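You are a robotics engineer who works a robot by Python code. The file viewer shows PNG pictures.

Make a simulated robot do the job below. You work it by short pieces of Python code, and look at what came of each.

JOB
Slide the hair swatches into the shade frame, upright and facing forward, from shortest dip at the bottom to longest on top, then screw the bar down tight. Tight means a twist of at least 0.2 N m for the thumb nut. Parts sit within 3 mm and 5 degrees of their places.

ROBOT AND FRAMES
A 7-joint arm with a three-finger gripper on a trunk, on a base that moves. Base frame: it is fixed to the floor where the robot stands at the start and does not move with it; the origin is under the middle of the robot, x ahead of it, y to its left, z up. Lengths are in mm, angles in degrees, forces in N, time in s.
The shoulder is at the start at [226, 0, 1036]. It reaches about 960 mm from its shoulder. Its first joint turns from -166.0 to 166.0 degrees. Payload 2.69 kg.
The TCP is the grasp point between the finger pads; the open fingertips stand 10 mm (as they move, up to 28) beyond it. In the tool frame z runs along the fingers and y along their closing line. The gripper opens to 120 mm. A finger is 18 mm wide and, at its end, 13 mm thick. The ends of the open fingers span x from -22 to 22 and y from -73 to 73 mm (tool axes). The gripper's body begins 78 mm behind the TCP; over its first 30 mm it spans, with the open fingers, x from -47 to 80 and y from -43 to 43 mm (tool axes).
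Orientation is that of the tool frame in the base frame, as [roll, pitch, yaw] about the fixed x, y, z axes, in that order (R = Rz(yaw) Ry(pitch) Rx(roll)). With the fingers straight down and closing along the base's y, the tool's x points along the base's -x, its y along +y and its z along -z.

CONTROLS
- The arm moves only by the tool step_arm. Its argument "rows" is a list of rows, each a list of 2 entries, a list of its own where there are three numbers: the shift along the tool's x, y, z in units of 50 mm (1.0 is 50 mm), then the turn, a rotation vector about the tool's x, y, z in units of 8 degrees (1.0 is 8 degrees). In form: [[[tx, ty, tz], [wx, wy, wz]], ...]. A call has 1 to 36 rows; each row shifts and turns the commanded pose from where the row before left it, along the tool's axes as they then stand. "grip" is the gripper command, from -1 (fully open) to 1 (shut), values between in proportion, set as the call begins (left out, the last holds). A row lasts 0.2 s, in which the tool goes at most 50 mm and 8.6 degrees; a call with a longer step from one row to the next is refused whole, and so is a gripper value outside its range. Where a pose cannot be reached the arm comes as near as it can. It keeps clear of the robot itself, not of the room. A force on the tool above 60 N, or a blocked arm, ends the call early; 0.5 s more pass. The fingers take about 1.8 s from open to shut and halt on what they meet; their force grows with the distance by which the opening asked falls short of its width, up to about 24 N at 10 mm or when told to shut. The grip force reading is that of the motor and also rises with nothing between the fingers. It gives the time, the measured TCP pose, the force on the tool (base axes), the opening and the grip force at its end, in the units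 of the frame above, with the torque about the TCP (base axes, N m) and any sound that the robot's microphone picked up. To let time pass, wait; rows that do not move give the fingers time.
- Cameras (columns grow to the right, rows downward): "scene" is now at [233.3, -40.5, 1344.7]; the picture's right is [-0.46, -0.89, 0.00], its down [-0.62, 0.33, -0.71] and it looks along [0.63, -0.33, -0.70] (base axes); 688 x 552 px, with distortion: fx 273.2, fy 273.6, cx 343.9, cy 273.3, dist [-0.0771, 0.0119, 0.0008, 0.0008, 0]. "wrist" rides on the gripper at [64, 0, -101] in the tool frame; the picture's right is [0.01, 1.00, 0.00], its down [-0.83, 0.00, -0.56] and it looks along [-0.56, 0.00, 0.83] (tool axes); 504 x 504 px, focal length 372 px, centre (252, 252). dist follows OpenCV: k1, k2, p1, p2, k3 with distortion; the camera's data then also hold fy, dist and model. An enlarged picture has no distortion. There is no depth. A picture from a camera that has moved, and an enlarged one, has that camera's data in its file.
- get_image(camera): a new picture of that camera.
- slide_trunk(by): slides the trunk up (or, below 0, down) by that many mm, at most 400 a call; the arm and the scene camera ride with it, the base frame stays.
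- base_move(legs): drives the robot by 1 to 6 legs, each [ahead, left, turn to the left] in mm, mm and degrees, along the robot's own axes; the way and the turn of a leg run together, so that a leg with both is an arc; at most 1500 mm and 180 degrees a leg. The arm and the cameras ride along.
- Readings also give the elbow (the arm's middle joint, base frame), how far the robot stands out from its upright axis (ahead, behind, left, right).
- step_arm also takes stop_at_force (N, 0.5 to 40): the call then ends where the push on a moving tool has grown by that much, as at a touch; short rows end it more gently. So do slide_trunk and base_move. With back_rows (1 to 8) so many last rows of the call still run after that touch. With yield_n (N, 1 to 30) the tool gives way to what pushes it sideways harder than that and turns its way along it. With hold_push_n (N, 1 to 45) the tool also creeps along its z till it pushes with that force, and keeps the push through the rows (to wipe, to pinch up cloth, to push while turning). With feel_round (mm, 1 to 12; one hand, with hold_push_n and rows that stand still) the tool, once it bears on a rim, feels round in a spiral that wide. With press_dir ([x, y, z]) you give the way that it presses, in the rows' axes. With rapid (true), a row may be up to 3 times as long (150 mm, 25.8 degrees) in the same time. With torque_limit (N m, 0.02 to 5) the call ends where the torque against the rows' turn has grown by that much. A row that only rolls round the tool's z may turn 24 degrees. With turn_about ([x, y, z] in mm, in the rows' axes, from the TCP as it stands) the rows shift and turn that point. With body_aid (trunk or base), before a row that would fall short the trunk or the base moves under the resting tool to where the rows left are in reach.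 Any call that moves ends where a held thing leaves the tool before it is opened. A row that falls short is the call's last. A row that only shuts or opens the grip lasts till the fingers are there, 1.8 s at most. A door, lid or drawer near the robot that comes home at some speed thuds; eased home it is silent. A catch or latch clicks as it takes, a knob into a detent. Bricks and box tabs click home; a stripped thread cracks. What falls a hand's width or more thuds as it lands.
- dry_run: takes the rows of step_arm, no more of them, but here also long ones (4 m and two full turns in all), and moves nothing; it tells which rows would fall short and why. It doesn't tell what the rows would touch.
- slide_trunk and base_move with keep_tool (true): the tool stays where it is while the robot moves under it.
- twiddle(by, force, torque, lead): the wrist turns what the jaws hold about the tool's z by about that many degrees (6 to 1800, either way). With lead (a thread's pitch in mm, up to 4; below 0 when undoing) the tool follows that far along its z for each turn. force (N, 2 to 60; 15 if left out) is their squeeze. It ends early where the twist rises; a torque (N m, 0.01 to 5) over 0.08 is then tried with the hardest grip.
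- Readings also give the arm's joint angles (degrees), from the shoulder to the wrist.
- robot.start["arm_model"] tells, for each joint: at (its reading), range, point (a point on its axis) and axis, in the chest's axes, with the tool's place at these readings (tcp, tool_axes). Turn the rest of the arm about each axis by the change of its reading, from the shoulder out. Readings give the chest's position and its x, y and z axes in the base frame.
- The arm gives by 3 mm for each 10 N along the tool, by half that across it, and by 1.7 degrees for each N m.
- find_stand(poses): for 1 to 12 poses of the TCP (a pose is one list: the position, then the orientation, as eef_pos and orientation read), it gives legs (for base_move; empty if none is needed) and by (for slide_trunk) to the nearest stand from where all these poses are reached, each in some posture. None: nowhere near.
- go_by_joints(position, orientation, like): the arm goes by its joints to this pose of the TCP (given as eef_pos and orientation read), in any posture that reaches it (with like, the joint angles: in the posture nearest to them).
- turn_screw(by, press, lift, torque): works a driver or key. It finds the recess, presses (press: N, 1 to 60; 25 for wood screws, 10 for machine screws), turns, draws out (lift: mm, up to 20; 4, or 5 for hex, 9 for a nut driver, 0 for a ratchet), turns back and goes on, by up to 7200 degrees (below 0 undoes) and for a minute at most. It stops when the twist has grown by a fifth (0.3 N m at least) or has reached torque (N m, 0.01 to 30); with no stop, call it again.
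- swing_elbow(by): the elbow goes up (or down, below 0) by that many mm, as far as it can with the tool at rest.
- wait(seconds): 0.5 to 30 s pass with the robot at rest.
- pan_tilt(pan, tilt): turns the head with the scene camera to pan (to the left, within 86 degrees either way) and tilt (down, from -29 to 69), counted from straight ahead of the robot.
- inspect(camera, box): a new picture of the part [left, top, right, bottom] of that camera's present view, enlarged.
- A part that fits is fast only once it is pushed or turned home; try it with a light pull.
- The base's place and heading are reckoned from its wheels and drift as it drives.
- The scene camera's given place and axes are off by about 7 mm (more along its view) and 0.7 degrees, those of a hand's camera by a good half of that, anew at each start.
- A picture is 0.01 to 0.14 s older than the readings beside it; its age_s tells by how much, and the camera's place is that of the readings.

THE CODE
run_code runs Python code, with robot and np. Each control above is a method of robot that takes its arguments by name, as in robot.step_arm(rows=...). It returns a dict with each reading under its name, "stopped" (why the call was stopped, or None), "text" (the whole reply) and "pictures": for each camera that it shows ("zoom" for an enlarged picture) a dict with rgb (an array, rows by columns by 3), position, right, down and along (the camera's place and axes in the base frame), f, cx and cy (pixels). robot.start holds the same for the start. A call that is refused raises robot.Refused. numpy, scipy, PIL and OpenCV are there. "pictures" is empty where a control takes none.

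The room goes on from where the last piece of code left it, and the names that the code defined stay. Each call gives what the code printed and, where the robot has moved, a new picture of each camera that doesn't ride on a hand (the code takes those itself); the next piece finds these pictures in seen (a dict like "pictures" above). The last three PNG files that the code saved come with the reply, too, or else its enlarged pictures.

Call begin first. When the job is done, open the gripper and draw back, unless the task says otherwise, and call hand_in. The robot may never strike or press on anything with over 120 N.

Request:
begin()

```text
The code runs in /workdir/runs/start0.
time: 0.0
eef_pos: [584.3, 240.2, 1027.0]
orientation: [180.0, 0.0, 179.9]
contact_force: [-0.5, 0.0, -0.8]
moment: [0.0, 0.0, 0.0]
grip_width: 119.9
finger_force: 0.0
joint angles: [-87.7, 100.4, 63.0, 106.6, -109.0, -112.1, -25.2]
elbow: [268.5, 349.7, 1117.4]
trunk travel left (down, up): [-613.0, 0.0]
robot x, y, heading: [-2.5, -0.4, -0.1]
stands out: [632.0, 306.0, 417.0, 306.0]
chest position: [125.4, 0.0, 1035.6]
chest axes: [[1.0, 0.0, 0.0], [0.0, 1.0, 0.0], [0.0, 0.0, 1.0]]
head pan, tilt: [-27.7, 44.8]
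at 0 s; pictures: scene
```

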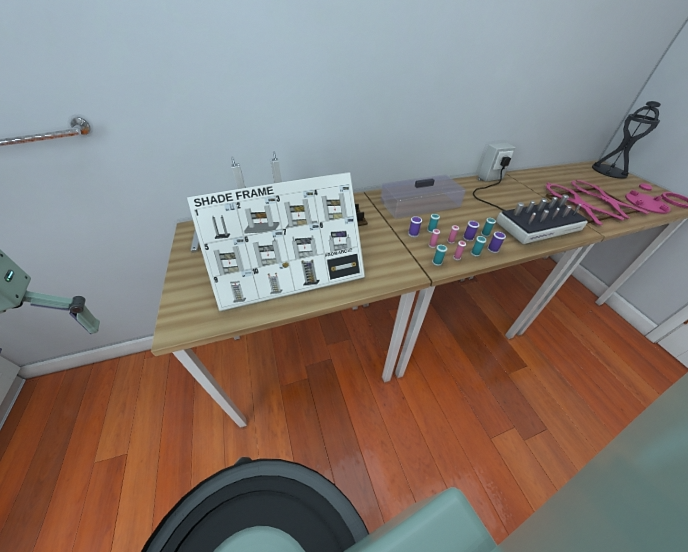

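```python
import json
from PIL import Image
print({k:v for k,v in robot.start.items() if k not in('pictures','text')})
r=robot.inspect(camera='scene',box=[175,140,385,320])
Image.fromarray(r['pictures']['zoom']['rgb']).save('a.png')
print(r['text'])
r=robot.get_image(camera='wrist')
Image.fromarray(r['pictures']['wrist']['rgb']).save('b.png')
print({k:v for k,v in r['pictures']['wrist'].items() if k!='rgb'})
```

```text
{'stopped': None, 'time': 0.0, 'eef_pos': [584.3, 240.2, 1027.0], 'orientation': [180.0, 0.0, 179.9], 'contact_force': [-0.5, 0.0, -0.8], 'moment': [0.0, 0.0, 0.0], 'grip_width': 119.9, 'finger_force': 0.0, 'joint angles': [-87.7, 100.4, 63.0, 106.6, -109.0, -112.1, -25.2], 'elbow': [268.5, 349.7, 1117.4], 'trunk travel left (down, up)': [-613.0, 0.0], 'robot x, y, heading': [-2.5, -0.4, -0.1], 'stands out': [632.0, 306.0, 417.0, 306.0], 'chest position': [125.4, 0.0, 1035.6], 'chest axes': [[1.0, 0.0, 0.0], [0.0, 1.0, 0.0], [0.0, 0.0, 1.0]], 'head pan, tilt': [-27.7, 44.8], 'arm_model': {'at': [-87.71, 100.45, 63.02, 106.61, -108.98, -112.07, -25.18], 'range': [[-164.0, 164.0], [-66.0, 124.0], [-147.0, 147.0], [2.0, 147.0], [-164.0, 164.0], [-115.0, 115.0], [-172.0, 172.0]], 'point': [[100.0, 0.0, 100.0], [100.0, 0.0, 0.0], [104.2, 106.1, 19.6], [145.5, 349.6, 81.0], [252.4, 336.3, 134.9], [457.7, 239.9, 226.9], [457.7, 239.9, 156.9]], 'axis': [[0.0, 0.0, -1.0], [0.9992, -0.04, 0.0], [0.0393, 0.9826, 0.1813], [0.4598, 0.1433, -0.8764], [0.8389, -0.3938, 0.3758], [-0.4249, -0.9052, 0.0001], [0.0, -0.0001, -1.0]], 'slides': [False, False, False, False, False, False, False], 'tcp': [457.7, 239.9, -8.5], 'tool_axes': [[-1.0, -0.0005, 0.0], [-0.0005, 1.0, -0.0001], [0.0, -0.0001, -1.0]]}}
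2.91 times; it has an f, cx and cy of its own
{'position': array([ 518.6,  237.7, 1128.4]), 'right': array([-5.3e-03,  1.0e+00, -9.0e-04]), 'down': array([0.8319, 0.005 , 0.5548]), 'along': array([ 0.5548,  0.0022, -0.832 ]), 'f': 372.0, 'cx': 252.0, 'cy': 252.0, 'age_s': 0.017}
at 0 s; pictures: a.png, b.png
```

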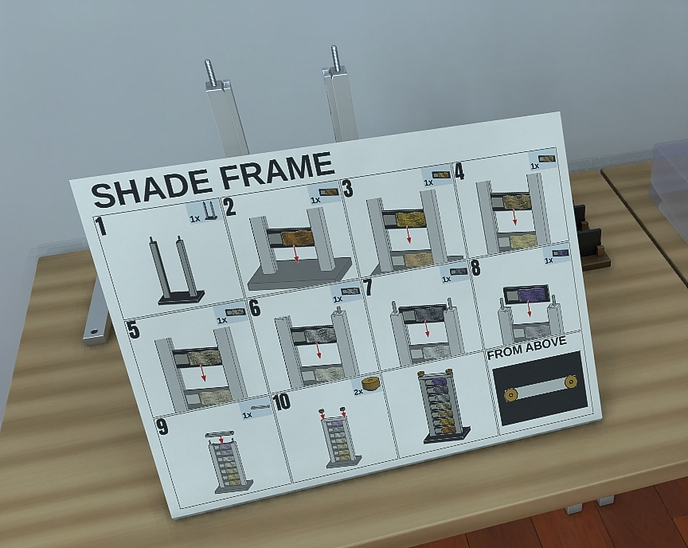

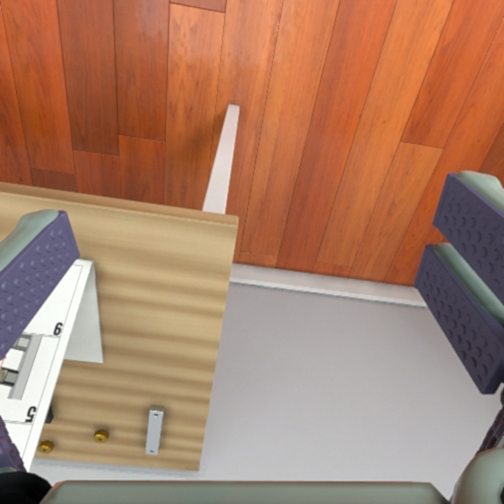

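```python
def zoom(cam,box,name):
    r=robot.inspect(camera=cam,box=[int(b) for b in box])
    p=r['pictures']['zoom']
    Image.fromarray(p['rgb']).save(name)
    return p
z1=zoom('scene',[195,185,295,260],'a.png')
z2=zoom('scene',[270,175,370,255],'b.png')
z3=zoom('scene',[205,235,375,315],'c.png')
print({k:v for k,v in z1.items() if k!='rgb'})
print({k:v for k,v in robot.start['pictures']['scene'].items() if k!='rgb'})
```

```text
{'position': array([ 233.3,  -40.5, 1344.7]), 'right': array([-0.4649, -0.8854,  0.    ]), 'down': array([-0.6239,  0.3276, -0.7095]), 'along': array([ 0.6281, -0.3298, -0.7047]), 'f': 1791.7, 'cx': 1009.8, 'cy': 616.6, 'age_s': 0.04}
{'position': array([ 233.3,  -40.5, 1344.7]), 'right': array([-0.4649, -0.8854,  0.    ]), 'down': array([-0.6239,  0.3276, -0.7095]), 'along': array([ 0.6281, -0.3298, -0.7047]), 'f': 273.2, 'cx': 343.9, 'cy': 273.3, 'fy': 273.6, 'dist': array([-0.0771,  0.0119,  0.0008,  0.0008,  0.    ]), 'model': 'radial', 'age_s': 0.04}
at 0 s; pictures: a.png, b.png, c.png
```

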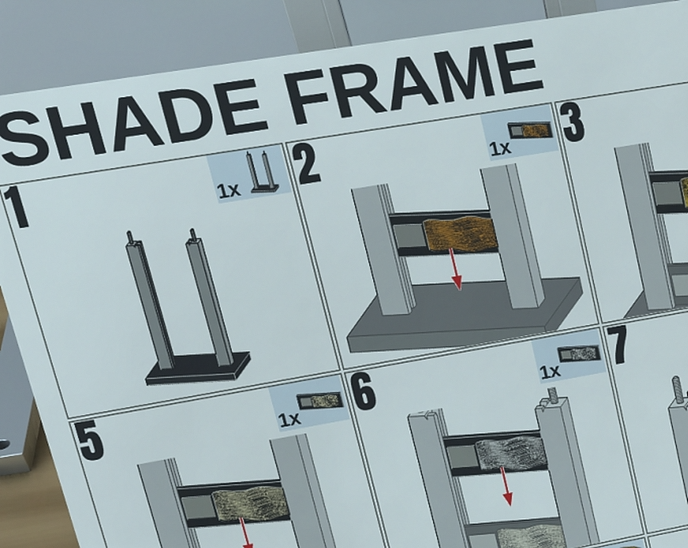

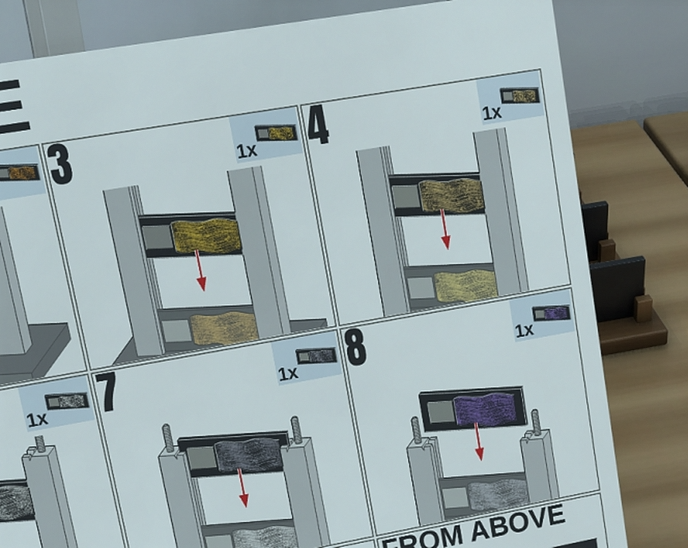

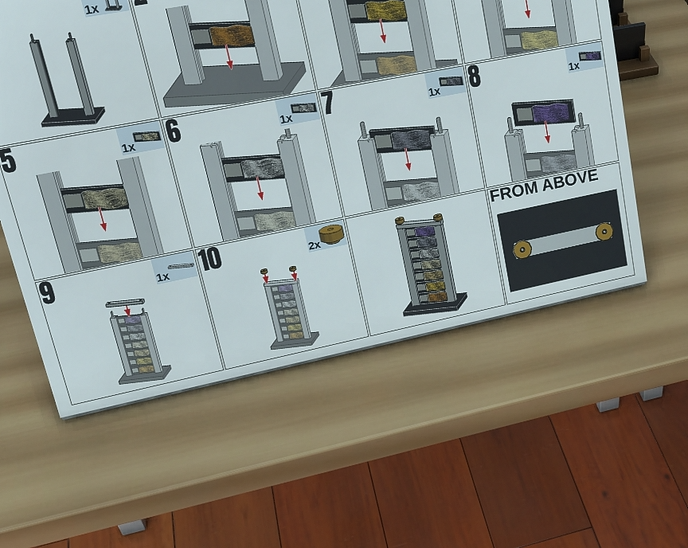

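```python
import cv2
from scipy.spatial.transform import Rotation as Rot
np.set_printoptions(precision=2,suppress=True,linewidth=150)
def ray(p,u,v):
    if 'dist' in p:
        K=np.array([[p['f'],0,p['cx']],[0,p.get('fy',p['f']),p['cy']],[0,0,1.]])
        x,y=cv2.undistortPoints(np.array([[[u,v]]],float),K,np.array(p['dist'],float))[0,0]
    else:
        x=(u-p['cx'])/p['f'];y=(v-p['cy'])/p.get('fy',p['f'])
    d=np.array(p['along'])+x*np.array(p['right'])+y*np.array(p['down'])
    return np.array(p['position'],float),d/np.linalg.norm(d)
def atz(p,u,v,z):
    o,d=ray(p,u,v);return o+d*(z-o[2])/d[2]
def tri(*obs):
    A=np.zeros((3,3));b=np.zeros(3)
    rs=[ray(*o) for o in obs]
    for o,d in rs:
        M=np.eye(3)-np.outer(d,d);A+=M;b+=M@o
    X=np.linalg.solve(A,b)
    return X,[round(float(np.linalg.norm(np.cross(X-o,d))),2) for o,d in rs]
def proj(p,X):
    d=np.array(X,float)-p['position']
    x=d@p['right']/(d@p['along']);y=d@p['down']/(d@p['along'])
    if 'dist' in p:
        k1,k2,p1,p2,k3=p['dist'];r2=x*x+y*y;s=1+k1*r2+k2*r2*r2
        x,y=x*s+2*p1*x*y+p2*(r2+2*x*x),y*s+p1*(r2+2*y*y)+2*p2*x*y
    return np.array([p['cx']+p['f']*x,p['cy']+p.get('fy',p['f'])*y])
s0=robot.start['pictures']['scene'];w0=r['pictures']['wrist']
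print('corner',tri((s0,151,349),(w0,238,216)))
print('far corner',tri((s0,177,222),(w0,199,471)))
print('board bl',tri((s0,220,311),(w0,80,260)))
X,_=tri((s0,151,349),(w0,238,216))
zt=X[2]
for n,uv in dict(br=(365,278),tr=(432,285),farr=(367,193),rack=(366,224)).items(): print(n,atz(s0,*uv,zt))
for n,uv in dict(nut1=(101,436),nut2=(45,447),bar0=(157,408),bar1=(152,453),stand=(103,362)).items(): print(n,atz(w0,*uv,zt))
```

```text
corner (array([709.87, 219.58, 786.38]), [8.19, 8.19])
far corner (array([1326.4 ,  132.95,  744.19]), [5.72, 5.72])
board bl (array([757.82,  46.23, 786.9 ]), [0.35, 0.35])
br [ 686.15 -346.24  786.38]
tr [ 575.22 -498.67  786.38]
farr [1105.56 -606.98  786.38]
rack [ 914.39 -486.87  786.38]
nut1 [1113.02   -8.58  786.38]
nut2 [1147.27 -111.25  786.38]
bar0 [1035.25   94.37  786.38]
bar1 [1165.18   68.03  786.38]
stand [929.95  34.38 786.38]
at 0 s; pictures: none, as the robot has not moved
```

```python
S={'r':robot.start}
def RR(o): return Rot.from_euler('xyz',o,degrees=True).as_matrix()
def EE(R): return Rot.from_matrix(R).as_euler('xyz',degrees=True)
def upd(r):
    if 'eef_pos' in r: S['r']=r
    return r
def cur(): return np.array(S['r']['eef_pos'],float),RR(S['r']['orientation'])
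def mkrows(p0,R0,p1,R1,step=40,ast=7):
    rv=Rot.from_matrix(R0.T@R1).as_rotvec();ang=np.degrees(np.linalg.norm(rv))
    n=max(1,int(np.ceil(np.linalg.norm(p1-p0)/step)),int(np.ceil(ang/ast)))
    rows=[];R=R0.copy();dR=Rot.from_rotvec(rv/n).as_matrix()
    for i in range(n):
        rows.append([list(map(float,R.T@(p1-p0)/n/50)),list(map(float,np.degrees(rv/n)/8))]);R=R@dR
    return rows
def show(r,tag=''):
    print(tag,'t',r.get('time'),'pos',r['eef_pos'],'ori',r['orientation'],'F',r['contact_force'],'M',r['moment'],'w',r['grip_width'],'gf',r['finger_force'],'STOP:'+str(r['stopped']) if r['stopped'] else '')
Z0=[[0,0,0],[0,0,0]]
def move(p=None,R=None,step=40,ast=7,hold=0,quiet=False,**kw):
    p0,R0=cur()
    p=p0 if p is None else np.array(p,float);R=R0 if R is None else R
    rows=mkrows(p0,R0,p,R,step,ast)+[Z0]*hold
    for i in range(0,len(rows),36):
        r=upd(robot.step_arm(rows=rows[i:i+36],**kw))
        if r['stopped']: break
    if not quiet or r['stopped']: show(r)
    return r
def dry(p,R):
    p0,R0=cur()
    return robot.dry_run(rows=mkrows(p0,R0,np.array(p,float),R,45,8)[:36])['text']
def snap(name=None,cam='wrist',flip=False):
    p=robot.get_image(camera=cam)['pictures'][cam]
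    if name: Image.fromarray(p['rgb']).save(name)
    return p
def Rdown(yaw,tilt=0):
    # yaw: heading of tool -x (camera looks that way); tilt>0 points the fingers forward
    return Rot.from_euler('z',yaw,degrees=True).as_matrix()@Rot.from_euler('y',-tilt,degrees=True).as_matrix()@RR([180,0,180])
print(dry([650,150,1250],Rdown(-10)))
r=move([650,150,1250],Rdown(-20))
print(r['text'])
w1=snap('a.png')
```

```text
would fall short: row 3, 4, 5, 6 (row 3: the arm would meet the robot's body; short by 4.0 mm and 0.0 degrees; no clear posture reaches the last pose from here; it does with the tool turned by [15.0, -3.0, 0.0] degrees about the base axes; with body_aid the robot looks for a place from which the rows are in reach)
 t 1.3 pos [616.4, 193.7, 1136.3] ori [180.0, -0.3, 170.2] F [0.4, -0.3, -0.1] M [0.02, 0.01, 0.02] w 119.9 gf 0.0 
time: 1.3
eef_pos: [616.4, 193.7, 1136.3]
orientation: [180.0, -0.3, 170.2]
contact_force: [0.4, -0.3, -0.1]
moment: [0.02, 0.01, 0.02]
grip_width: 119.9
finger_force: 0.0
joint angles: [-78.8, 114.9, 60.8, 92.0, -118.9, -115.5, -16.7]
elbow: [319.7, 306.7, 1202.5]
out of reach, approached as far as the arm can: row 4 (row 4: the arm would meet the robot's body; short by 19.0 mm and 2.0 degrees)
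joints allow a turn about the tool's z of: [180.0, 0.0]
trunk travel left (down, up): [-613.0, 0.0]
robot x, y, heading: [-2.5, -0.4, -0.1]
stands out: [667.0, 306.0, 379.0, 306.0]
chest position: [125.4, 0.1, 1035.8]
chest axes: [[1.0, 0.0, -0.0001], [0.0, 1.0, -0.0001], [0.0001, 0.0001, 1.0]]
head pan, tilt: [-27.7, 44.8]
at 1 s; pictures: scene, a.png
```

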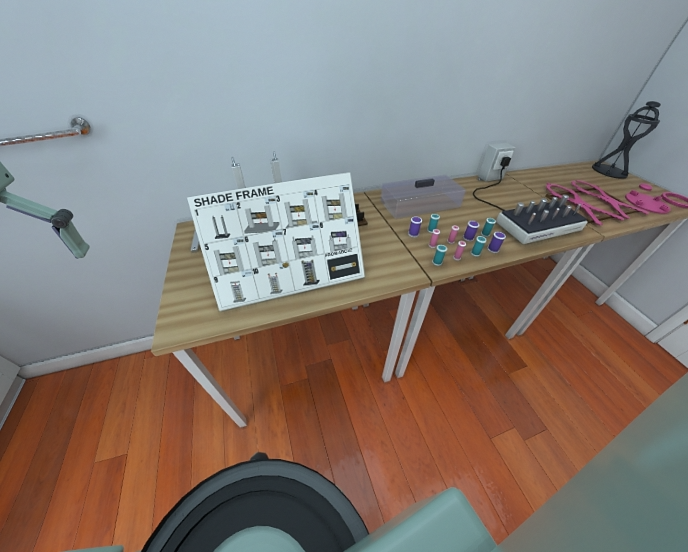

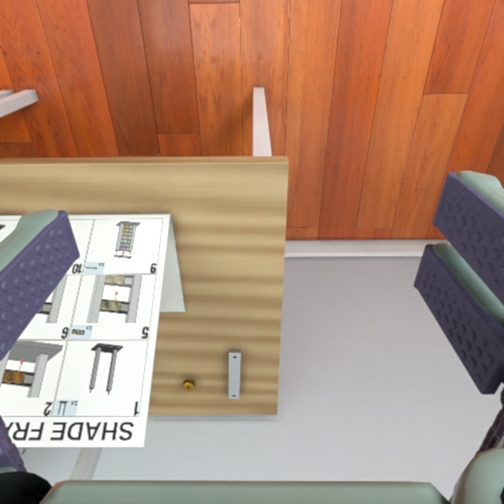

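```python
print('corner',tri((s0,151,349),(w0,238,216),(w1,288,157)), tri((w0,238,216),(w1,288,157)))
print('far corner',tri((s0,177,222),(w0,199,471),(w1,277,415)))
print('board bl',tri((s0,220,311),(w0,80,260),(w1,170,214)))
print('board tl',tri((s0,187,197),(w1,144,447)))
print('nut',tri((w0,101,436),(w1,188,384)))
print('bar',tri((w0,157,408),(w1,235,351)),tri((w0,152,453),(w1,234,399)))
AM=robot.start['arm_model']
Q0=np.array(AM['at']);PT=np.array(AM['point'],float);AX=np.array(AM['axis'],float);AX/=np.linalg.norm(AX,axis=1)[:,None]
LIM=np.array(AM['range'],float);TCP0=np.array(AM['tcp'],float);TR0=np.array(AM['tool_axes'],float).T
def fk(q,full=False):
    R=np.eye(3);t=np.zeros(3);pts=[];axs=[]
    for i in range(7):
        pts.append(R@PT[i]+t);axs.append(R@AX[i])
        Ri=Rot.from_rotvec(AX[i]*np.radians(q[i]-Q0[i])).as_matrix()
        t=t+R@(PT[i]-Ri@PT[i]);R=R@Ri
    if full: return R@TCP0+t,R@TR0,np.array(pts),np.array(axs)
    return R@TCP0+t,R@TR0
def chest():
    r=S['r'];return np.array(r['chest position'],float),np.array(r['chest axes'],float).T
c,C=chest();p,R=fk(S['r']['joint angles']);print(c+C@p,EE(C@R))
print(fk(np.zeros(7),True))
```

```text
corner (array([714.9 , 221.25, 780.99]), [7.55, 9.23, 2.48]) (array([737.55, 223.  , 721.63]), [2.02, 2.02])
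far corner (array([1318.07,  132.94,  746.77]), [7.34, 4.33, 3.03])
board bl (array([766.56,  47.33, 779.44]), [1.63, 6.27, 6.81])
board tl (array([ 922.86,   24.75, 1024.08]), [2.56, 2.56])
nut (array([1157.44,  -27.35,  760.69]), [0.34, 0.34])
bar (array([1085.26,   81.38,  753.65]), [0.87, 0.87]) (array([1236.6 ,   49.98,  748.86]), [0.69, 0.69])
[ 615.59  193.82 1136.81] [180.    -0.19 170.28]
(array([ 100.02,    0.02, -955.33]), array([[-1.,  0., -0.],
       [ 0.,  1.,  0.],
       [ 0.,  0., -1.]]), array([[ 100.  ,    0.  ,  100.  ],
       [ 100.  ,    0.  ,    0.  ],
       [ 100.02,    0.05, -107.98],
       [ 135.35,   -0.02, -360.01],
       [ 100.04,   -0.03, -475.17],
       [ 100.05,   -0.03, -719.93],
       [ 100.04,   -0.02, -789.93]]), array([[ 0.,  0., -1.],
       [-0., -1.,  0.],
       [-0.,  0., -1.],
       [-0., -1., -0.],
       [-0.,  0., -1.],
       [-0., -1., -0.],
       [-0.,  0., -1.]]))
at 1 s; pictures: none, as the robot has not moved
```

```python
from scipy.optimize import least_squares
def ik(p,R,q0,ch=None,wn=0.002):
    c,C=ch if ch is not None else chest()
    pl=C.T@(np.array(p,float)-c);Rl=C.T@R
    q0=np.clip(np.array(q0,float),LIM[:,0]+1,LIM[:,1]-1)
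    def f(q):
        pp,RRr=fk(q)
        return np.r_[pp-pl,np.degrees(Rot.from_matrix(Rl.T@RRr).as_rotvec())*3,wn*(q-q0)]
    s=least_squares(f,q0,bounds=(LIM[:,0],LIM[:,1]),max_nfev=60)
    return s.x,np.linalg.norm(s.fun[:6])
def margin(q): return np.min(np.r_[q-LIM[:,0],LIM[:,1]-q])
def Rtop(yaw,tilt=0):
    # camera on the far/top side; tilt>0 points the fingers forward along yaw
    return Rot.from_euler('z',yaw,degrees=True).as_matrix()@Rot.from_euler('y',-tilt,degrees=True).as_matrix()@RR([180,0,0])
rng=np.random.default_rng(0)
def iks(p,R,n=20,ch=None):
    out=[]
    for i in range(n):
        q,e=ik(p,R,rng.uniform(LIM[:,0],LIM[:,1])*0.7,ch)
        if e<1: out.append(q)
    return out
for q in iks([680,0,1230],Rtop(-10,45),24):
    print(q,round(margin(q),1),chest()[0]+fk(q,True)[2][3])
```

```text
[-47.56  97.33  30.58 111.39  98.99 115.   -45.44] 0.0 [ 477.    248.61 1111.9 ]
[ 51.52 107.91 -39.81 111.39 -99.01 115.    65.12] 0.0 [ 451.05 -247.44 1172.41]
[-70.23 114.08  43.47 111.39  79.89  87.58 -45.17] 9.9 [ 355.94  291.35 1206.04]
[ 51.52 107.91 -39.81 111.39 -99.01 115.    65.12] 0.0 [ 451.05 -247.44 1172.41]
[ 51.52 107.91 -39.81 111.39 -99.01 115.    65.12] 0.0 [ 451.05 -247.44 1172.41]
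[ 51.52 107.91 -39.81 111.39 -99.01 115.    65.12] 0.0 [ 451.05 -247.44 1172.41]
[  52.28  108.52  -40.22  111.4    81.69 -114.06 -114.71] 0.9 [ 447.05 -249.17 1175.78]
[ -47.56   97.33   30.59  111.38  -81.   -115.    134.58] 0.0 [ 477.05  248.57 1111.88]
[ 70.03 124.   -47.58 111.39 -82.92  91.93  65.52] 0.0 [ 347.3  -258.93 1256.93]
[ 70.03 124.   -47.58 111.39 -82.92  91.93  65.52] 0.0 [ 347.3  -258.93 1256.93]
[ -71.06  114.8    43.85  111.38 -100.84  -86.54  135.03] 9.2 [ 351.18  291.17 1209.91]
[-47.56  97.33  30.58 111.39  98.99 115.   -45.44] 0.0 [ 477.    248.61 1111.9 ]
[-62.38 107.56  39.56 111.39  86.55  97.32 -46.33] 16.4 [ 400.69  286.48 1170.37]
[  51.51  107.91  -39.81  111.4    80.98 -115.   -114.86] 0.0 [ 451.09 -247.42 1172.38]
[-47.56  97.33  30.58 111.39  98.99 115.   -45.44] 0.0 [ 477.    248.61 1111.9 ]
[ 51.52 107.91 -39.81 111.39 -99.01 115.    65.12] 0.0 [ 451.05 -247.44 1172.41]
[ -70.99  114.74   43.82  111.38 -100.77  -86.63  135.01] 9.3 [ 351.6   291.19 1209.56]
[-81.32 124.    47.57 111.39  69.79  74.2  -41.51] 0.0 [ 294.22  278.05 1256.84]
[ -53.45  101.04   34.36  111.38  -86.02 -108.14  133.74] 6.9 [ 448.54  267.58 1133.33]
at 1 s; pictures: none, as the robot has not moved
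```

```python
def goj(p,R,like):
    r=upd(robot.go_by_joints(position=list(map(float,p)),orientation=list(map(float,EE(R))),like=list(map(float,like))))
    show(r);print(r['joint angles']);return r
try:
    r=goj([680,50,1230],Rtop(-10,45),[-68,107,42,108,84,97,-46])
    print(r['text'])
    w2=snap('a.png')
except robot.Refused as e: print('refused',e)
```

```text
t 7.9 pos [681.2, 50.7, 1230.5] ori [179.9, -45.1, -10.0] F [0.2, -0.4, 0.2] M [-0.01, -0.02, 0.03] w 119.9 gf 0.1 
[-71.3, 107.3, 40.3, 110.5, 82.6, 92.4, -39.4]
time: 7.9
eef_pos: [681.2, 50.7, 1230.5]
orientation: [179.9, -45.1, -10.0]
contact_force: [0.2, -0.4, 0.2]
moment: [-0.01, -0.02, 0.03]
grip_width: 119.9
finger_force: 0.1
joint angles: [-71.3, 107.3, 40.3, 110.5, 82.6, 92.4, -39.4]
elbow: [355.3, 310.1, 1170.1]
trunk travel left (down, up): [-613.0, 0.0]
robot x, y, heading: [-2.5, -0.4, -0.1]
stands out: [706.0, 306.0, 380.0, 306.0]
chest position: [125.4, -0.1, 1035.9]
chest axes: [[1.0, 0.0, 0.0001], [0.0, 1.0, 0.0001], [-0.0001, -0.0001, 1.0]]
head pan, tilt: [-27.7, 44.8]
at 8 s; pictures: scene, a.png
```

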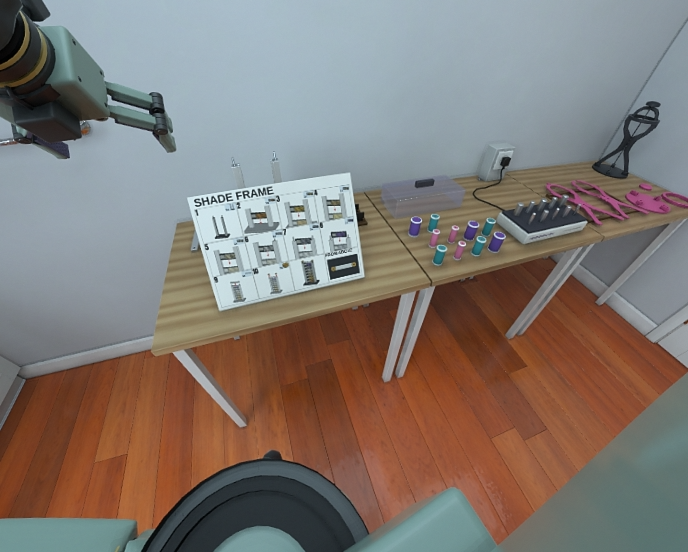

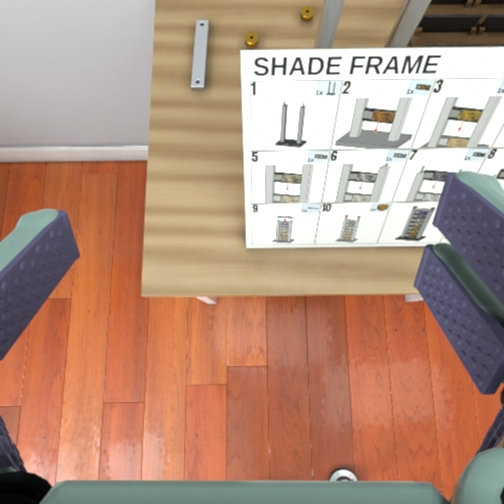

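```python
r=upd(robot.base_move(legs=[[0,0,-10.3],[335,0,0]]));print(r['text'])
r=upd(robot.pan_tilt(pan=0,tilt=40))
w3=snap('a.png')
```

```text
time: 11.1
eef_pos: [1011.2, -120.6, 1229.7]
orientation: [179.8, -45.2, -19.4]
contact_force: [0.0, 0.2, -0.7]
moment: [0.0, 0.03, 0.06]
grip_width: 119.9
finger_force: 0.1
joint angles: [-71.3, 107.3, 40.3, 110.5, 82.6, 92.3, -39.4]
elbow: [732.1, 189.8, 1171.1]
trunk travel left (down, up): [-613.0, 0.0]
robot x, y, heading: [333.2, -53.5, -9.8]
stands out: [706.0, 306.0, 380.0, 306.0]
chest position: [455.4, -77.0, 1037.0]
chest axes: [[0.9861, -0.166, -0.0002], [0.166, 0.9861, 0.0], [0.0002, 0.0, 1.0]]
head pan, tilt: [-27.7, 44.8]
at 12 s; pictures: scene, a.png
```

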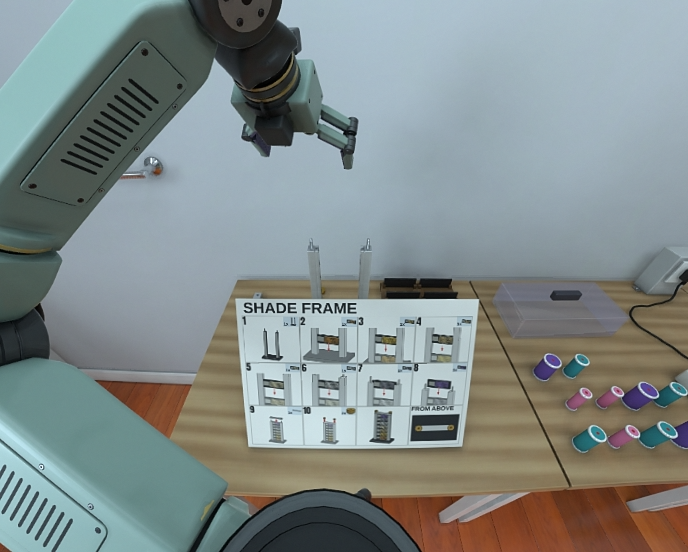

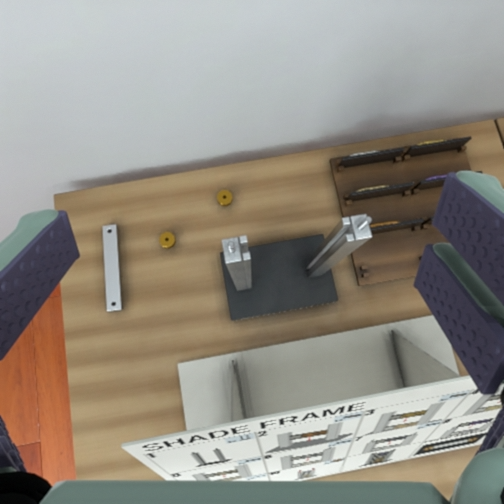

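```python
za=zoom('wrist',[205,170,385,350],'a.png')
zb=zoom('wrist',[320,110,500,290],'b.png')
zc=zoom('scene',[290,225,470,310],'c.png')
s1=seen['scene']
```

```text
at 12 s; pictures: a.png, b.png, c.png
```

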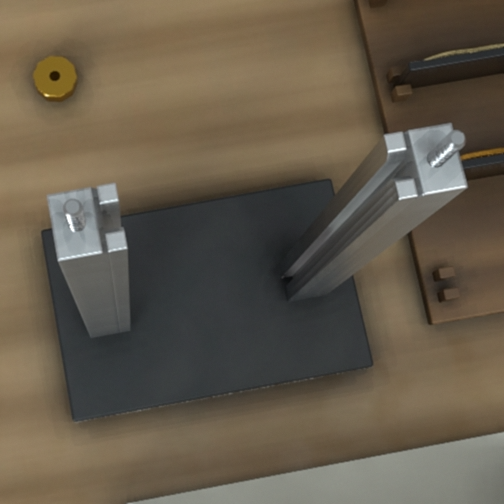

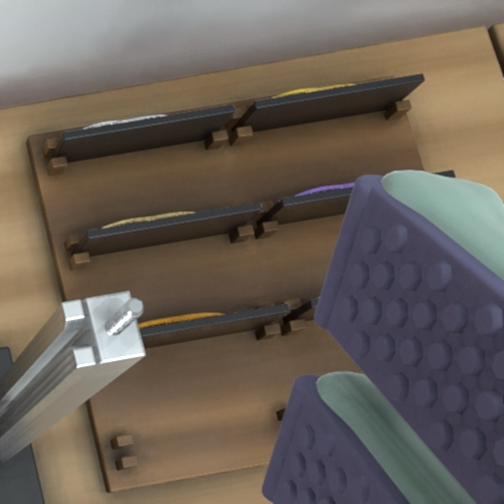

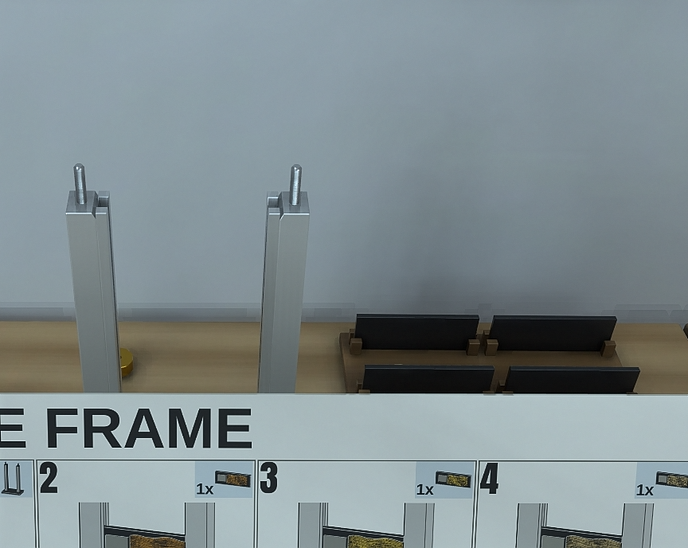

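```python
print('studL',tri((za,73,207),(zc,79,166)))
print('studR',tri((za,458,137),(zc,296,166)))
print('postL top FL',tri((za,57,259),(zc,66,213)))
print('postR top FR',tri((za,467,187),(zc,310,213)))
print('back sw L tl',tri((zb,64,133),(zc,356,316)),'tr',tri((zb,233,109),(zc,478,317)))
print('back sw R tl',tri((zb,256,104),(zc,493,317)),'tr',tri((zb,423,78),(zc,616,318)))
print('2nd sw L tl',tri((zb,89,232),(zc,365,367)),'tr',tri((zb,260,206),(zc,494,368)))
for n,uv in dict(nut1=(167,239),nut2=(225,197),bar0=(110,231),bar1=(114,303),corner=(55,194),edge=(497,119)).items(): print(n,atz(w3,*uv,755))
for n,uv in dict(a=(42,231),b=(331,180),c=(372,365),d=(74,420)).items(): print(n,atz(za,*uv,760))
print('boardTL',atz(w3,122,445,1024))
```

```text
studL (array([1054.13, -113.46, 1047.53]), [4.51, 4.51])
studR (array([1035.92, -229.55, 1048.13]), [4.25, 4.25])
postL top FL (array([1045.34, -103.8 , 1023.46]), [4.52, 4.52])
postR top FR (array([1023.69, -235.72, 1024.5 ]), [4.01, 4.01])
back sw L tl (array([1186.26, -332.24,  796.16]), [5.34, 5.34]) tr (array([1167.71, -429.7 ,  796.99]), [4.49, 4.49])
back sw R tl (array([1166.02, -442.59,  797.07]), [5.13, 5.13]) tr (array([1149.63, -542.27,  795.5 ]), [4.34, 4.34])
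2nd sw L tl (array([1126.49, -322.68,  796.23]), [5.66, 5.66]) tr (array([1109.05, -420.49,  796.06]), [4.61, 4.61])
nut1 [1163.8   -28.21  755.  ]
nut2 [1201.13 -140.98  755.  ]
bar0 [1207.73   56.4   755.  ]
bar1 [1091.66   81.01  755.  ]
corner [1300.3   126.81  755.  ]
edge [1180.17 -638.91  755.  ]
a [1112.57 -103.19  760.  ]
b [1085.7  -271.77  760.  ]
c [ 978.2  -254.23  760.  ]
d [1004.85  -86.21  760.  ]
boardTL [ 931.07   17.81 1024.  ]
at 12 s; pictures: none, as the robot has not moved
```

```python
r=upd(robot.base_move(legs=[[30,-270,0.8]]));print(r['text'])
TH=-9.0
U=np.array([np.cos(np.radians(TH)),np.sin(np.radians(TH)),0]);V=np.array([-U[1],U[0],0]);ZZ=np.array([0,0,1.])
def W(u,v,z): return u*U+v*V+z*ZZ
def T(p): return np.array([np.dot(p,U),np.dot(p,V),p[2]])
print(T(cur()[0]))
print(dry(W(1150,-250,1130),Rtop(TH,10)))
w4=snap('a.png')
```

```text
time: 14.9
eef_pos: [997.0, -378.4, 1230.1]
orientation: [180.0, -45.2, -18.5]
contact_force: [-0.3, -1.7, -0.2]
moment: [0.03, 0.01, -0.02]
grip_width: 119.9
finger_force: 0.1
joint angles: [-71.3, 107.3, 40.3, 110.5, 82.6, 92.3, -39.4]
elbow: [716.9, -69.6, 1170.5]
trunk travel left (down, up): [-613.0, 0.0]
robot x, y, heading: [311.9, -325.7, -8.7]
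stands out: [706.0, 306.0, 379.0, 306.0]
chest position: [440.0, -344.9, 1036.8]
chest axes: [[0.9887, -0.1502, 0.0003], [0.1502, 0.9887, 0.0011], [-0.0004, -0.001, 1.0]]
head pan, tilt: [0.0, 40.0]
[1043.92 -217.78 1230.1 ]
every row is in reach
at 15 s; pictures: scene, a.png
```

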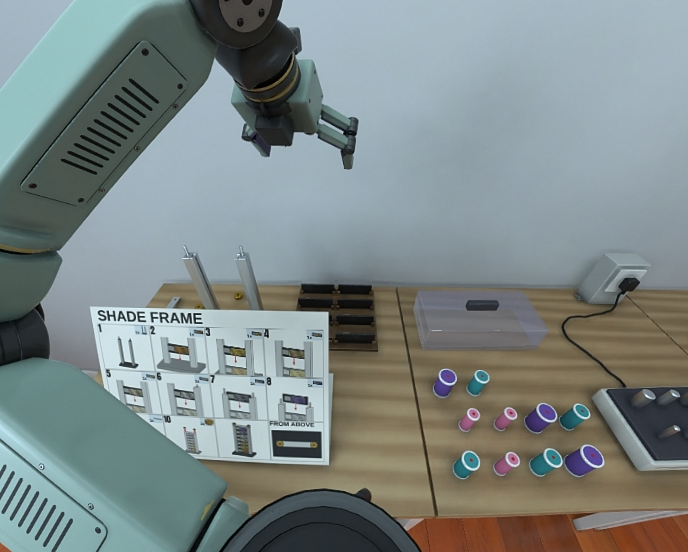

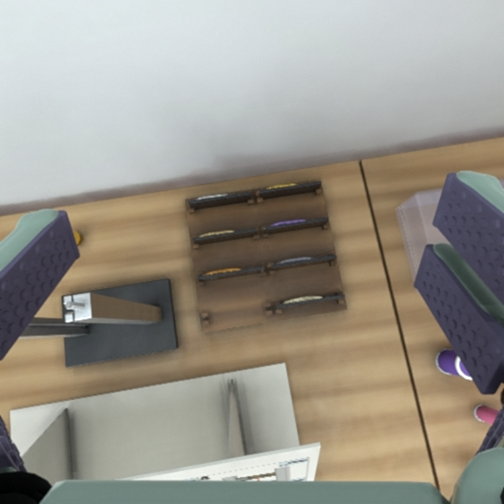

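```python
CAL=[]
def cap(name=None):
    p=snap(name);p['tcp'],p['R']=cur();CAL.append(p);return p
def el(): print('q',S['r']['joint angles'],'elbow',T(S['r']['elbow']))
cap()
move(W(1100,-250,1170),Rtop(TH,30),hold=2);el();cap()
move(W(1160,-250,1110),Rtop(TH,15),hold=2);el();p=cap('a.png')
zb=zoom('wrist',[140,20,364,244],'b.png')
print(T(p['position']))
```

```text
t 16.2 pos [1046.2, -416.4, 1169.5] ori [179.8, -29.9, -8.7] F [-0.7, -0.1, -0.3] M [0.01, 0.0, 0.01] w 119.9 gf 0.0 
q [-59.8, 114.5, 56.3, 99.6, 81.0, 96.4, -48.1] elbow [ 771.87   -4.91 1201.5 ]
 t 17.5 pos [1106.9, -428.5, 1112.3] ori [-179.7, -14.9, -9.2] F [-0.3, -0.4, -0.3] M [-0.01, 0.0, 0.0] w 119.9 gf 0.0 
q [-46.7, 113.2, 69.3, 81.0, 78.8, 101.3, -39.2] elbow [ 838.88  -51.5  1188.6 ]
[1195.3 -250.5 1227. ]
at 18 s; pictures: scene, a.png, b.png
```

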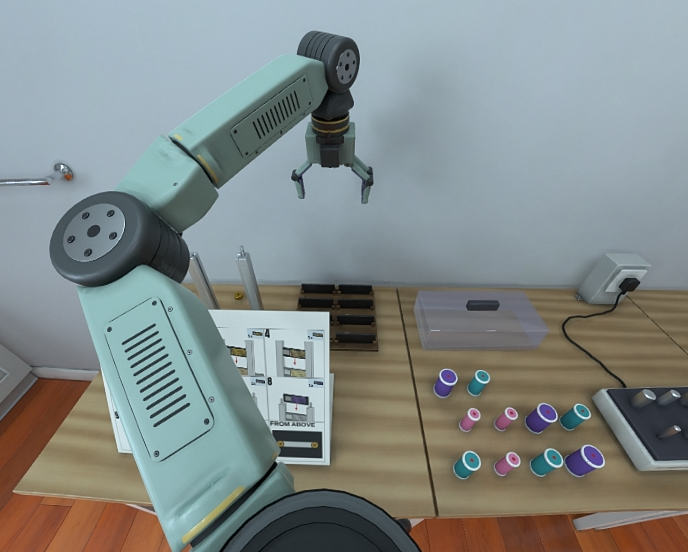

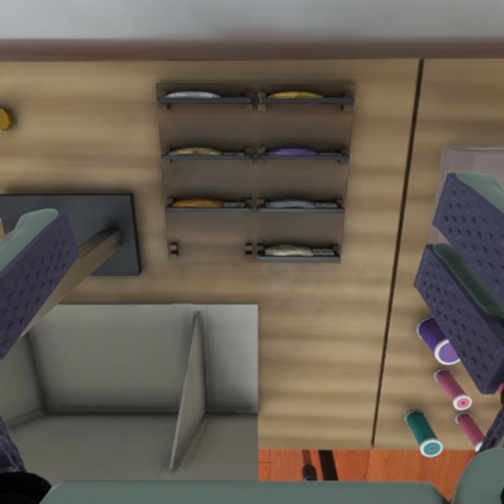

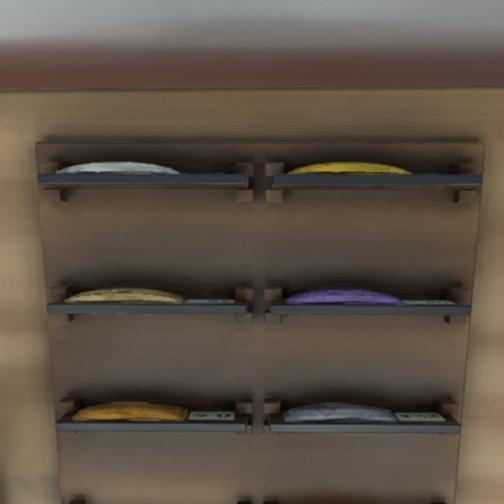

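```python
s2=seen['scene']
print('handle',T(tri((s0,80,125),(s1,153,166),(s2,62,172))[0]),tri((s0,80,125),(s1,153,166),(s2,62,172))[1])
print('floor/wall', T(atz(p,250,42,0)), T(atz(w2,70,162,0)), T(atz(w1,350,241,0)), T(atz(w0,330,288,0)))
print('table far', T(atz(p,250,59,745)))
```

```text
handle [1271.67  471.25 1138.27] [1.71, 3.13, 1.5]
floor/wall [1424.73 -242.37    0.  ] [1271.74  847.86    0.  ] [1284.3  664.8    0. ] [1334.8   763.72    0.  ]
table far [1267.91 -247.25  745.  ]
at 18 s; pictures: none, as the robot has not moved
```

```python
def segd(a,b,c,d):
    s=np.linspace(0,1,30)[:,None]
    A=a+(b-a)*s;B=c+(d-c)*s
    return np.linalg.norm(A[:,None]-B[None],axis=2).min()
OBS={'board':(W(917,165,1024),W(917,-255,1024)),'postR':(W(1059,-65,760),W(1059,-65,1050)),'postL':(W(1059,55,760),W(1059,55,1050))}
def clear(q=None):
    q=S['r']['joint angles'] if q is None else q
    c,C=chest();tp,R,P,A=fk(q,True);P=P@C.T+c;tp=C@tp+c
    return {k:(round(segd(P[3],P[5],*o)),round(segd(P[5],tp,*o))) for k,o in OBS.items()}
print('board TR',T(atz(w4,320,443,1024)))
move(W(1165,-250,1040),Rtop(TH,3),hold=2);el();print(clear());cap()
move(W(1170,-250,940),Rtop(TH,0),hold=2);el();print(clear());p=cap('a.png')
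zb=zoom('wrist',[90,0,414,324],'b.png')
```

```text
board TR [ 918.73 -253.52 1024.  ]
 t 18.5 pos [1111.1, -428.4, 1041.2] ori [179.8, -3.0, -9.2] F [-0.5, -0.2, 0.6] M [0.01, 0.01, 0.01] w 119.9 gf 0.1 
q [-41.9, 108.5, 76.1, 75.5, 76.4, 105.0, -37.2] elbow [ 861.74  -67.32 1158.3 ]
{'board': (145, 248), 'postR': (188, 213), 'postL': (248, 323)}
 t 19.7 pos [1117.1, -430.9, 937.4] ori [-179.9, -0.2, -8.9] F [-0.1, -0.2, -0.2] M [0.02, 0.01, 0.0] w 119.9 gf 0.1 
q [-42.4, 100.8, 81.8, 80.0, 80.7, 99.7, -38.9] elbow [ 874.08  -54.43 1105.6 ]
{'board': (89, 253), 'postR': (126, 216), 'postL': (207, 325)}
at 20 s; pictures: scene, a.png, b.png
```

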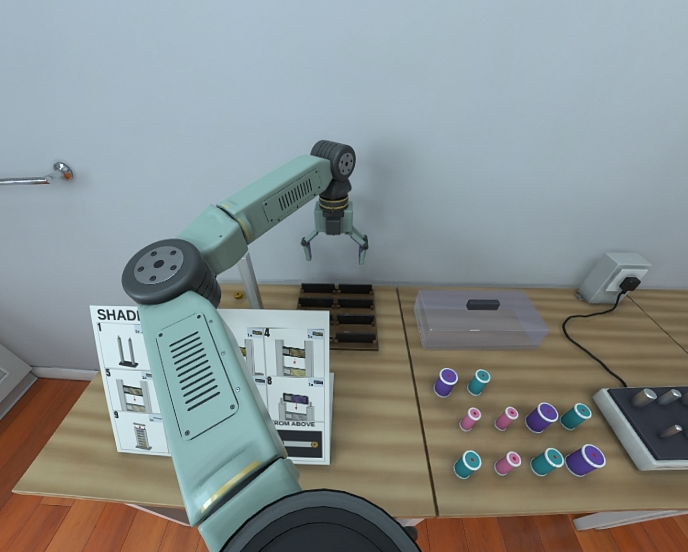

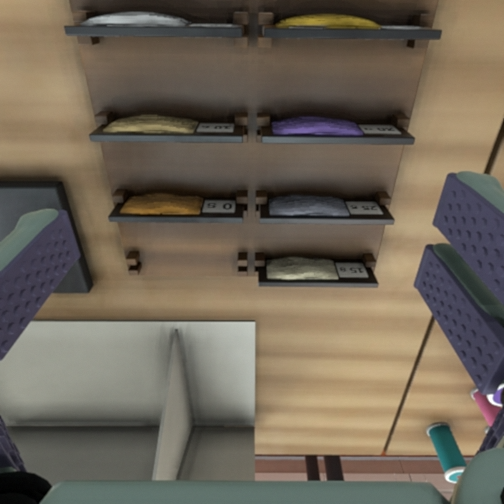

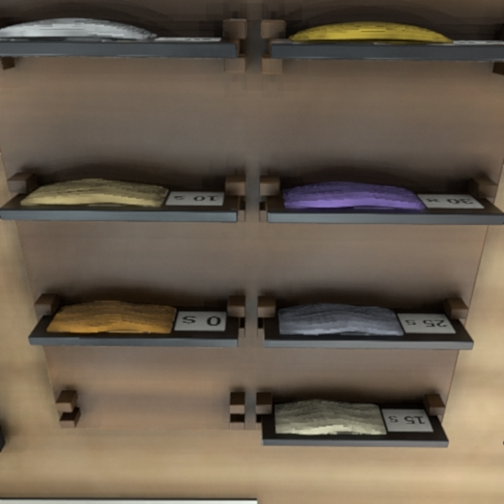

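```python
ims=[]
for b in [[190,100,250,160],[350,100,410,160],[190,178,250,238],[335,178,395,238],[322,240,382,300],[180,0,240,60]]:
    z=zoom('wrist',b,'t.png');ims.append(cv2.resize(z['rgb'][::-1,::-1],(300,500)))
Image.fromarray(np.hstack(ims)).save('a.png')
r=upd(robot.swing_elbow(by=120));show(r);el();print(clear());print(r['text'])
```

```text
t 20.9 pos [1116.5, -430.9, 938.2] ori [-179.9, -0.2, -8.9] F [0.5, -0.8, 0.0] M [0.01, -0.01, 0.01] w 119.9 gf 0.1 
q [-39.9, 122.8, 109.9, 80.1, 53.6, 78.9, -30.4] elbow [ 850.26  -94.55 1220.5 ]
{'board': (184, 253), 'postR': (189, 217), 'postL': (275, 326)}
time: 20.9
eef_pos: [1116.5, -430.9, 938.2]
orientation: [-179.9, -0.2, -8.9]
contact_force: [0.5, -0.8, 0.0]
moment: [0.01, -0.01, 0.01]
grip_width: 119.9
finger_force: 0.1
joint angles: [-39.9, 122.8, 109.9, 80.1, 53.6, 78.9, -30.4]
elbow: [825.0, -226.4, 1220.5]
trunk travel left (down, up): [-613.0, 0.0]
robot x, y, heading: [314.7, -325.9, -8.6]
stands out: [894.0, 306.0, 306.0, 306.0]
chest position: [440.5, -343.8, 1035.8]
chest axes: [[0.9887, -0.1502, 0.0001], [0.1502, 0.9887, 0.0001], [-0.0002, -0.0001, 1.0]]
head pan, tilt: [0.0, 40.0]
at 21 s; pictures: scene, t.png, a.png
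```

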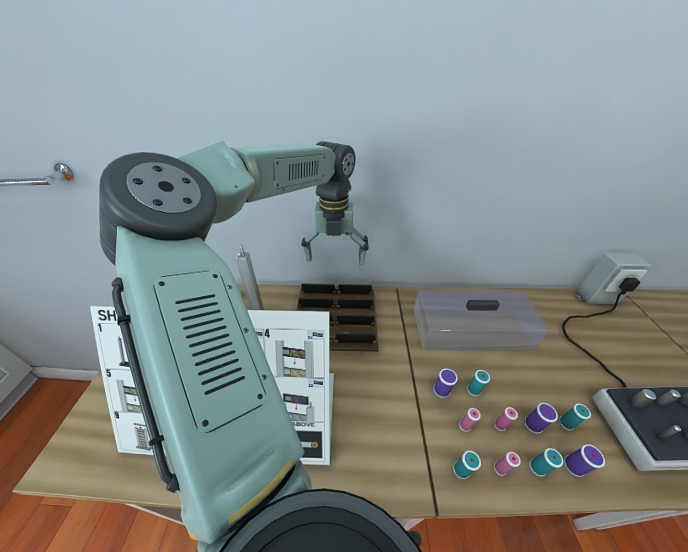

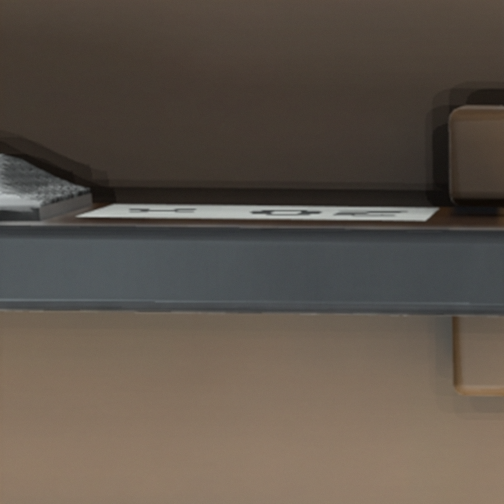

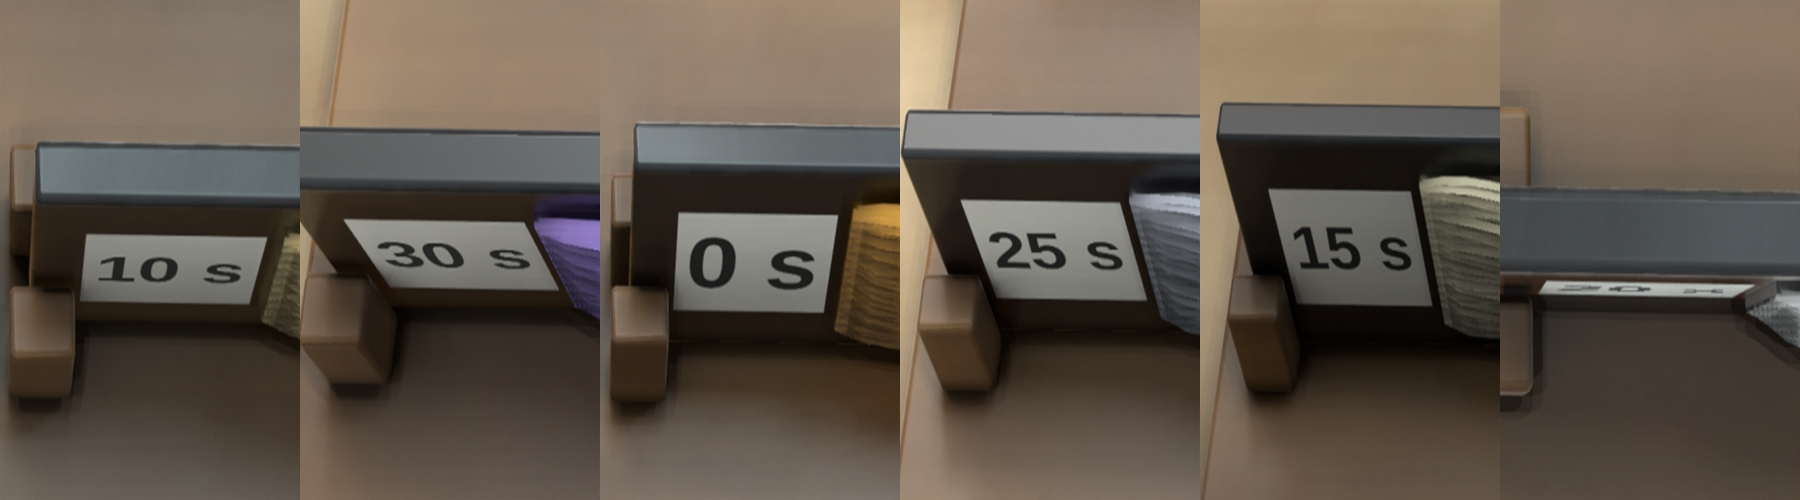

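```python
move(W(1165,-250,1100),Rtop(TH,3),hold=2);el();cap()
move(W(1165,-120,1110),Rtop(TH,3),hold=2);el();cap()
move(W(1165,-5,1110),Rtop(TH,3),hold=2);el();print(clear());p=cap('a.png')
zb=zoom('wrist',[130,100,374,344],'b.png')
```

```text
t 22.5 pos [1111.9, -430.2, 1098.9] ori [179.7, -2.6, -8.9] F [0.3, 0.3, 0.1] M [0.01, 0.04, 0.0] w 119.9 gf 0.0 
q [-40.0, 119.7, 83.5, 66.9, 65.4, 104.2, -31.9] elbow [ 850.99  -95.96 1213.5 ]
 t 24.7 pos [1133.8, -302.6, 1110.9] ori [-179.8, -3.2, -9.0] F [0.3, -0.3, 0.2] M [-0.01, 0.0, 0.01] w 119.9 gf 0.1 
q [-48.3, 118.9, 83.2, 59.6, 68.4, 106.5, -16.4] elbow [ 822.95  -57.67 1213.8 ]
 t 25.8 pos [1146.7, -186.7, 1109.6] ori [180.0, -3.0, -9.0] F [-0.7, -0.4, -0.3] M [0.03, 0.02, 0.01] w 119.9 gf 0.0 
q [-50.2, 117.2, 85.7, 45.2, 72.6, 108.5, 1.0] elbow [ 820.44  -45.01 1201.4 ]
{'board': (203, 259), 'postR': (238, 132), 'postL': (249, 134)}
at 26 s; pictures: scene, a.png, b.png
```

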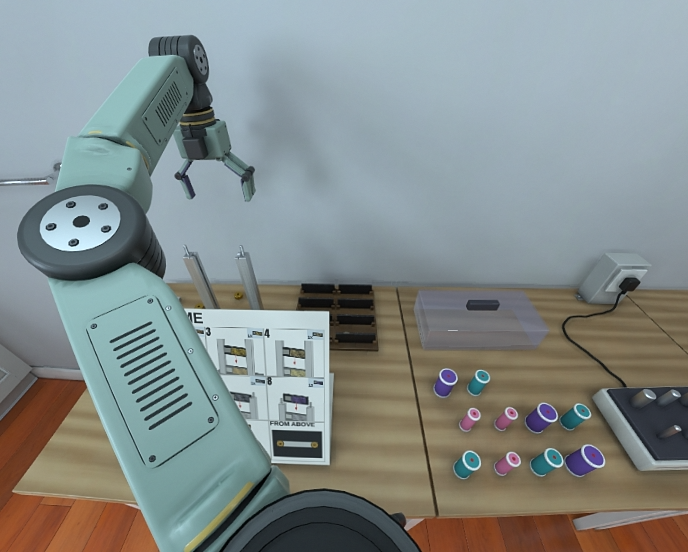

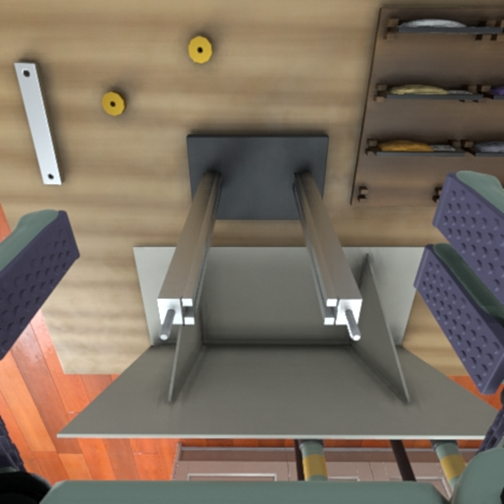

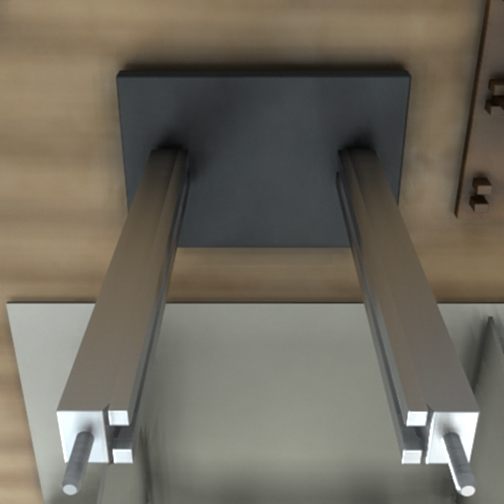

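```python
def zcap(box,name='t.png'):
    z=zoom('wrist',box,name);z['tcp'],z['R']=cur();return z
A1=zcap([140,280,224,364],'a.png');A2=zcap([300,280,384,364],'b.png');A3=zcap([175,110,340,275],'c.png')
```

```text
at 26 s; pictures: a.png, b.png, c.png
```

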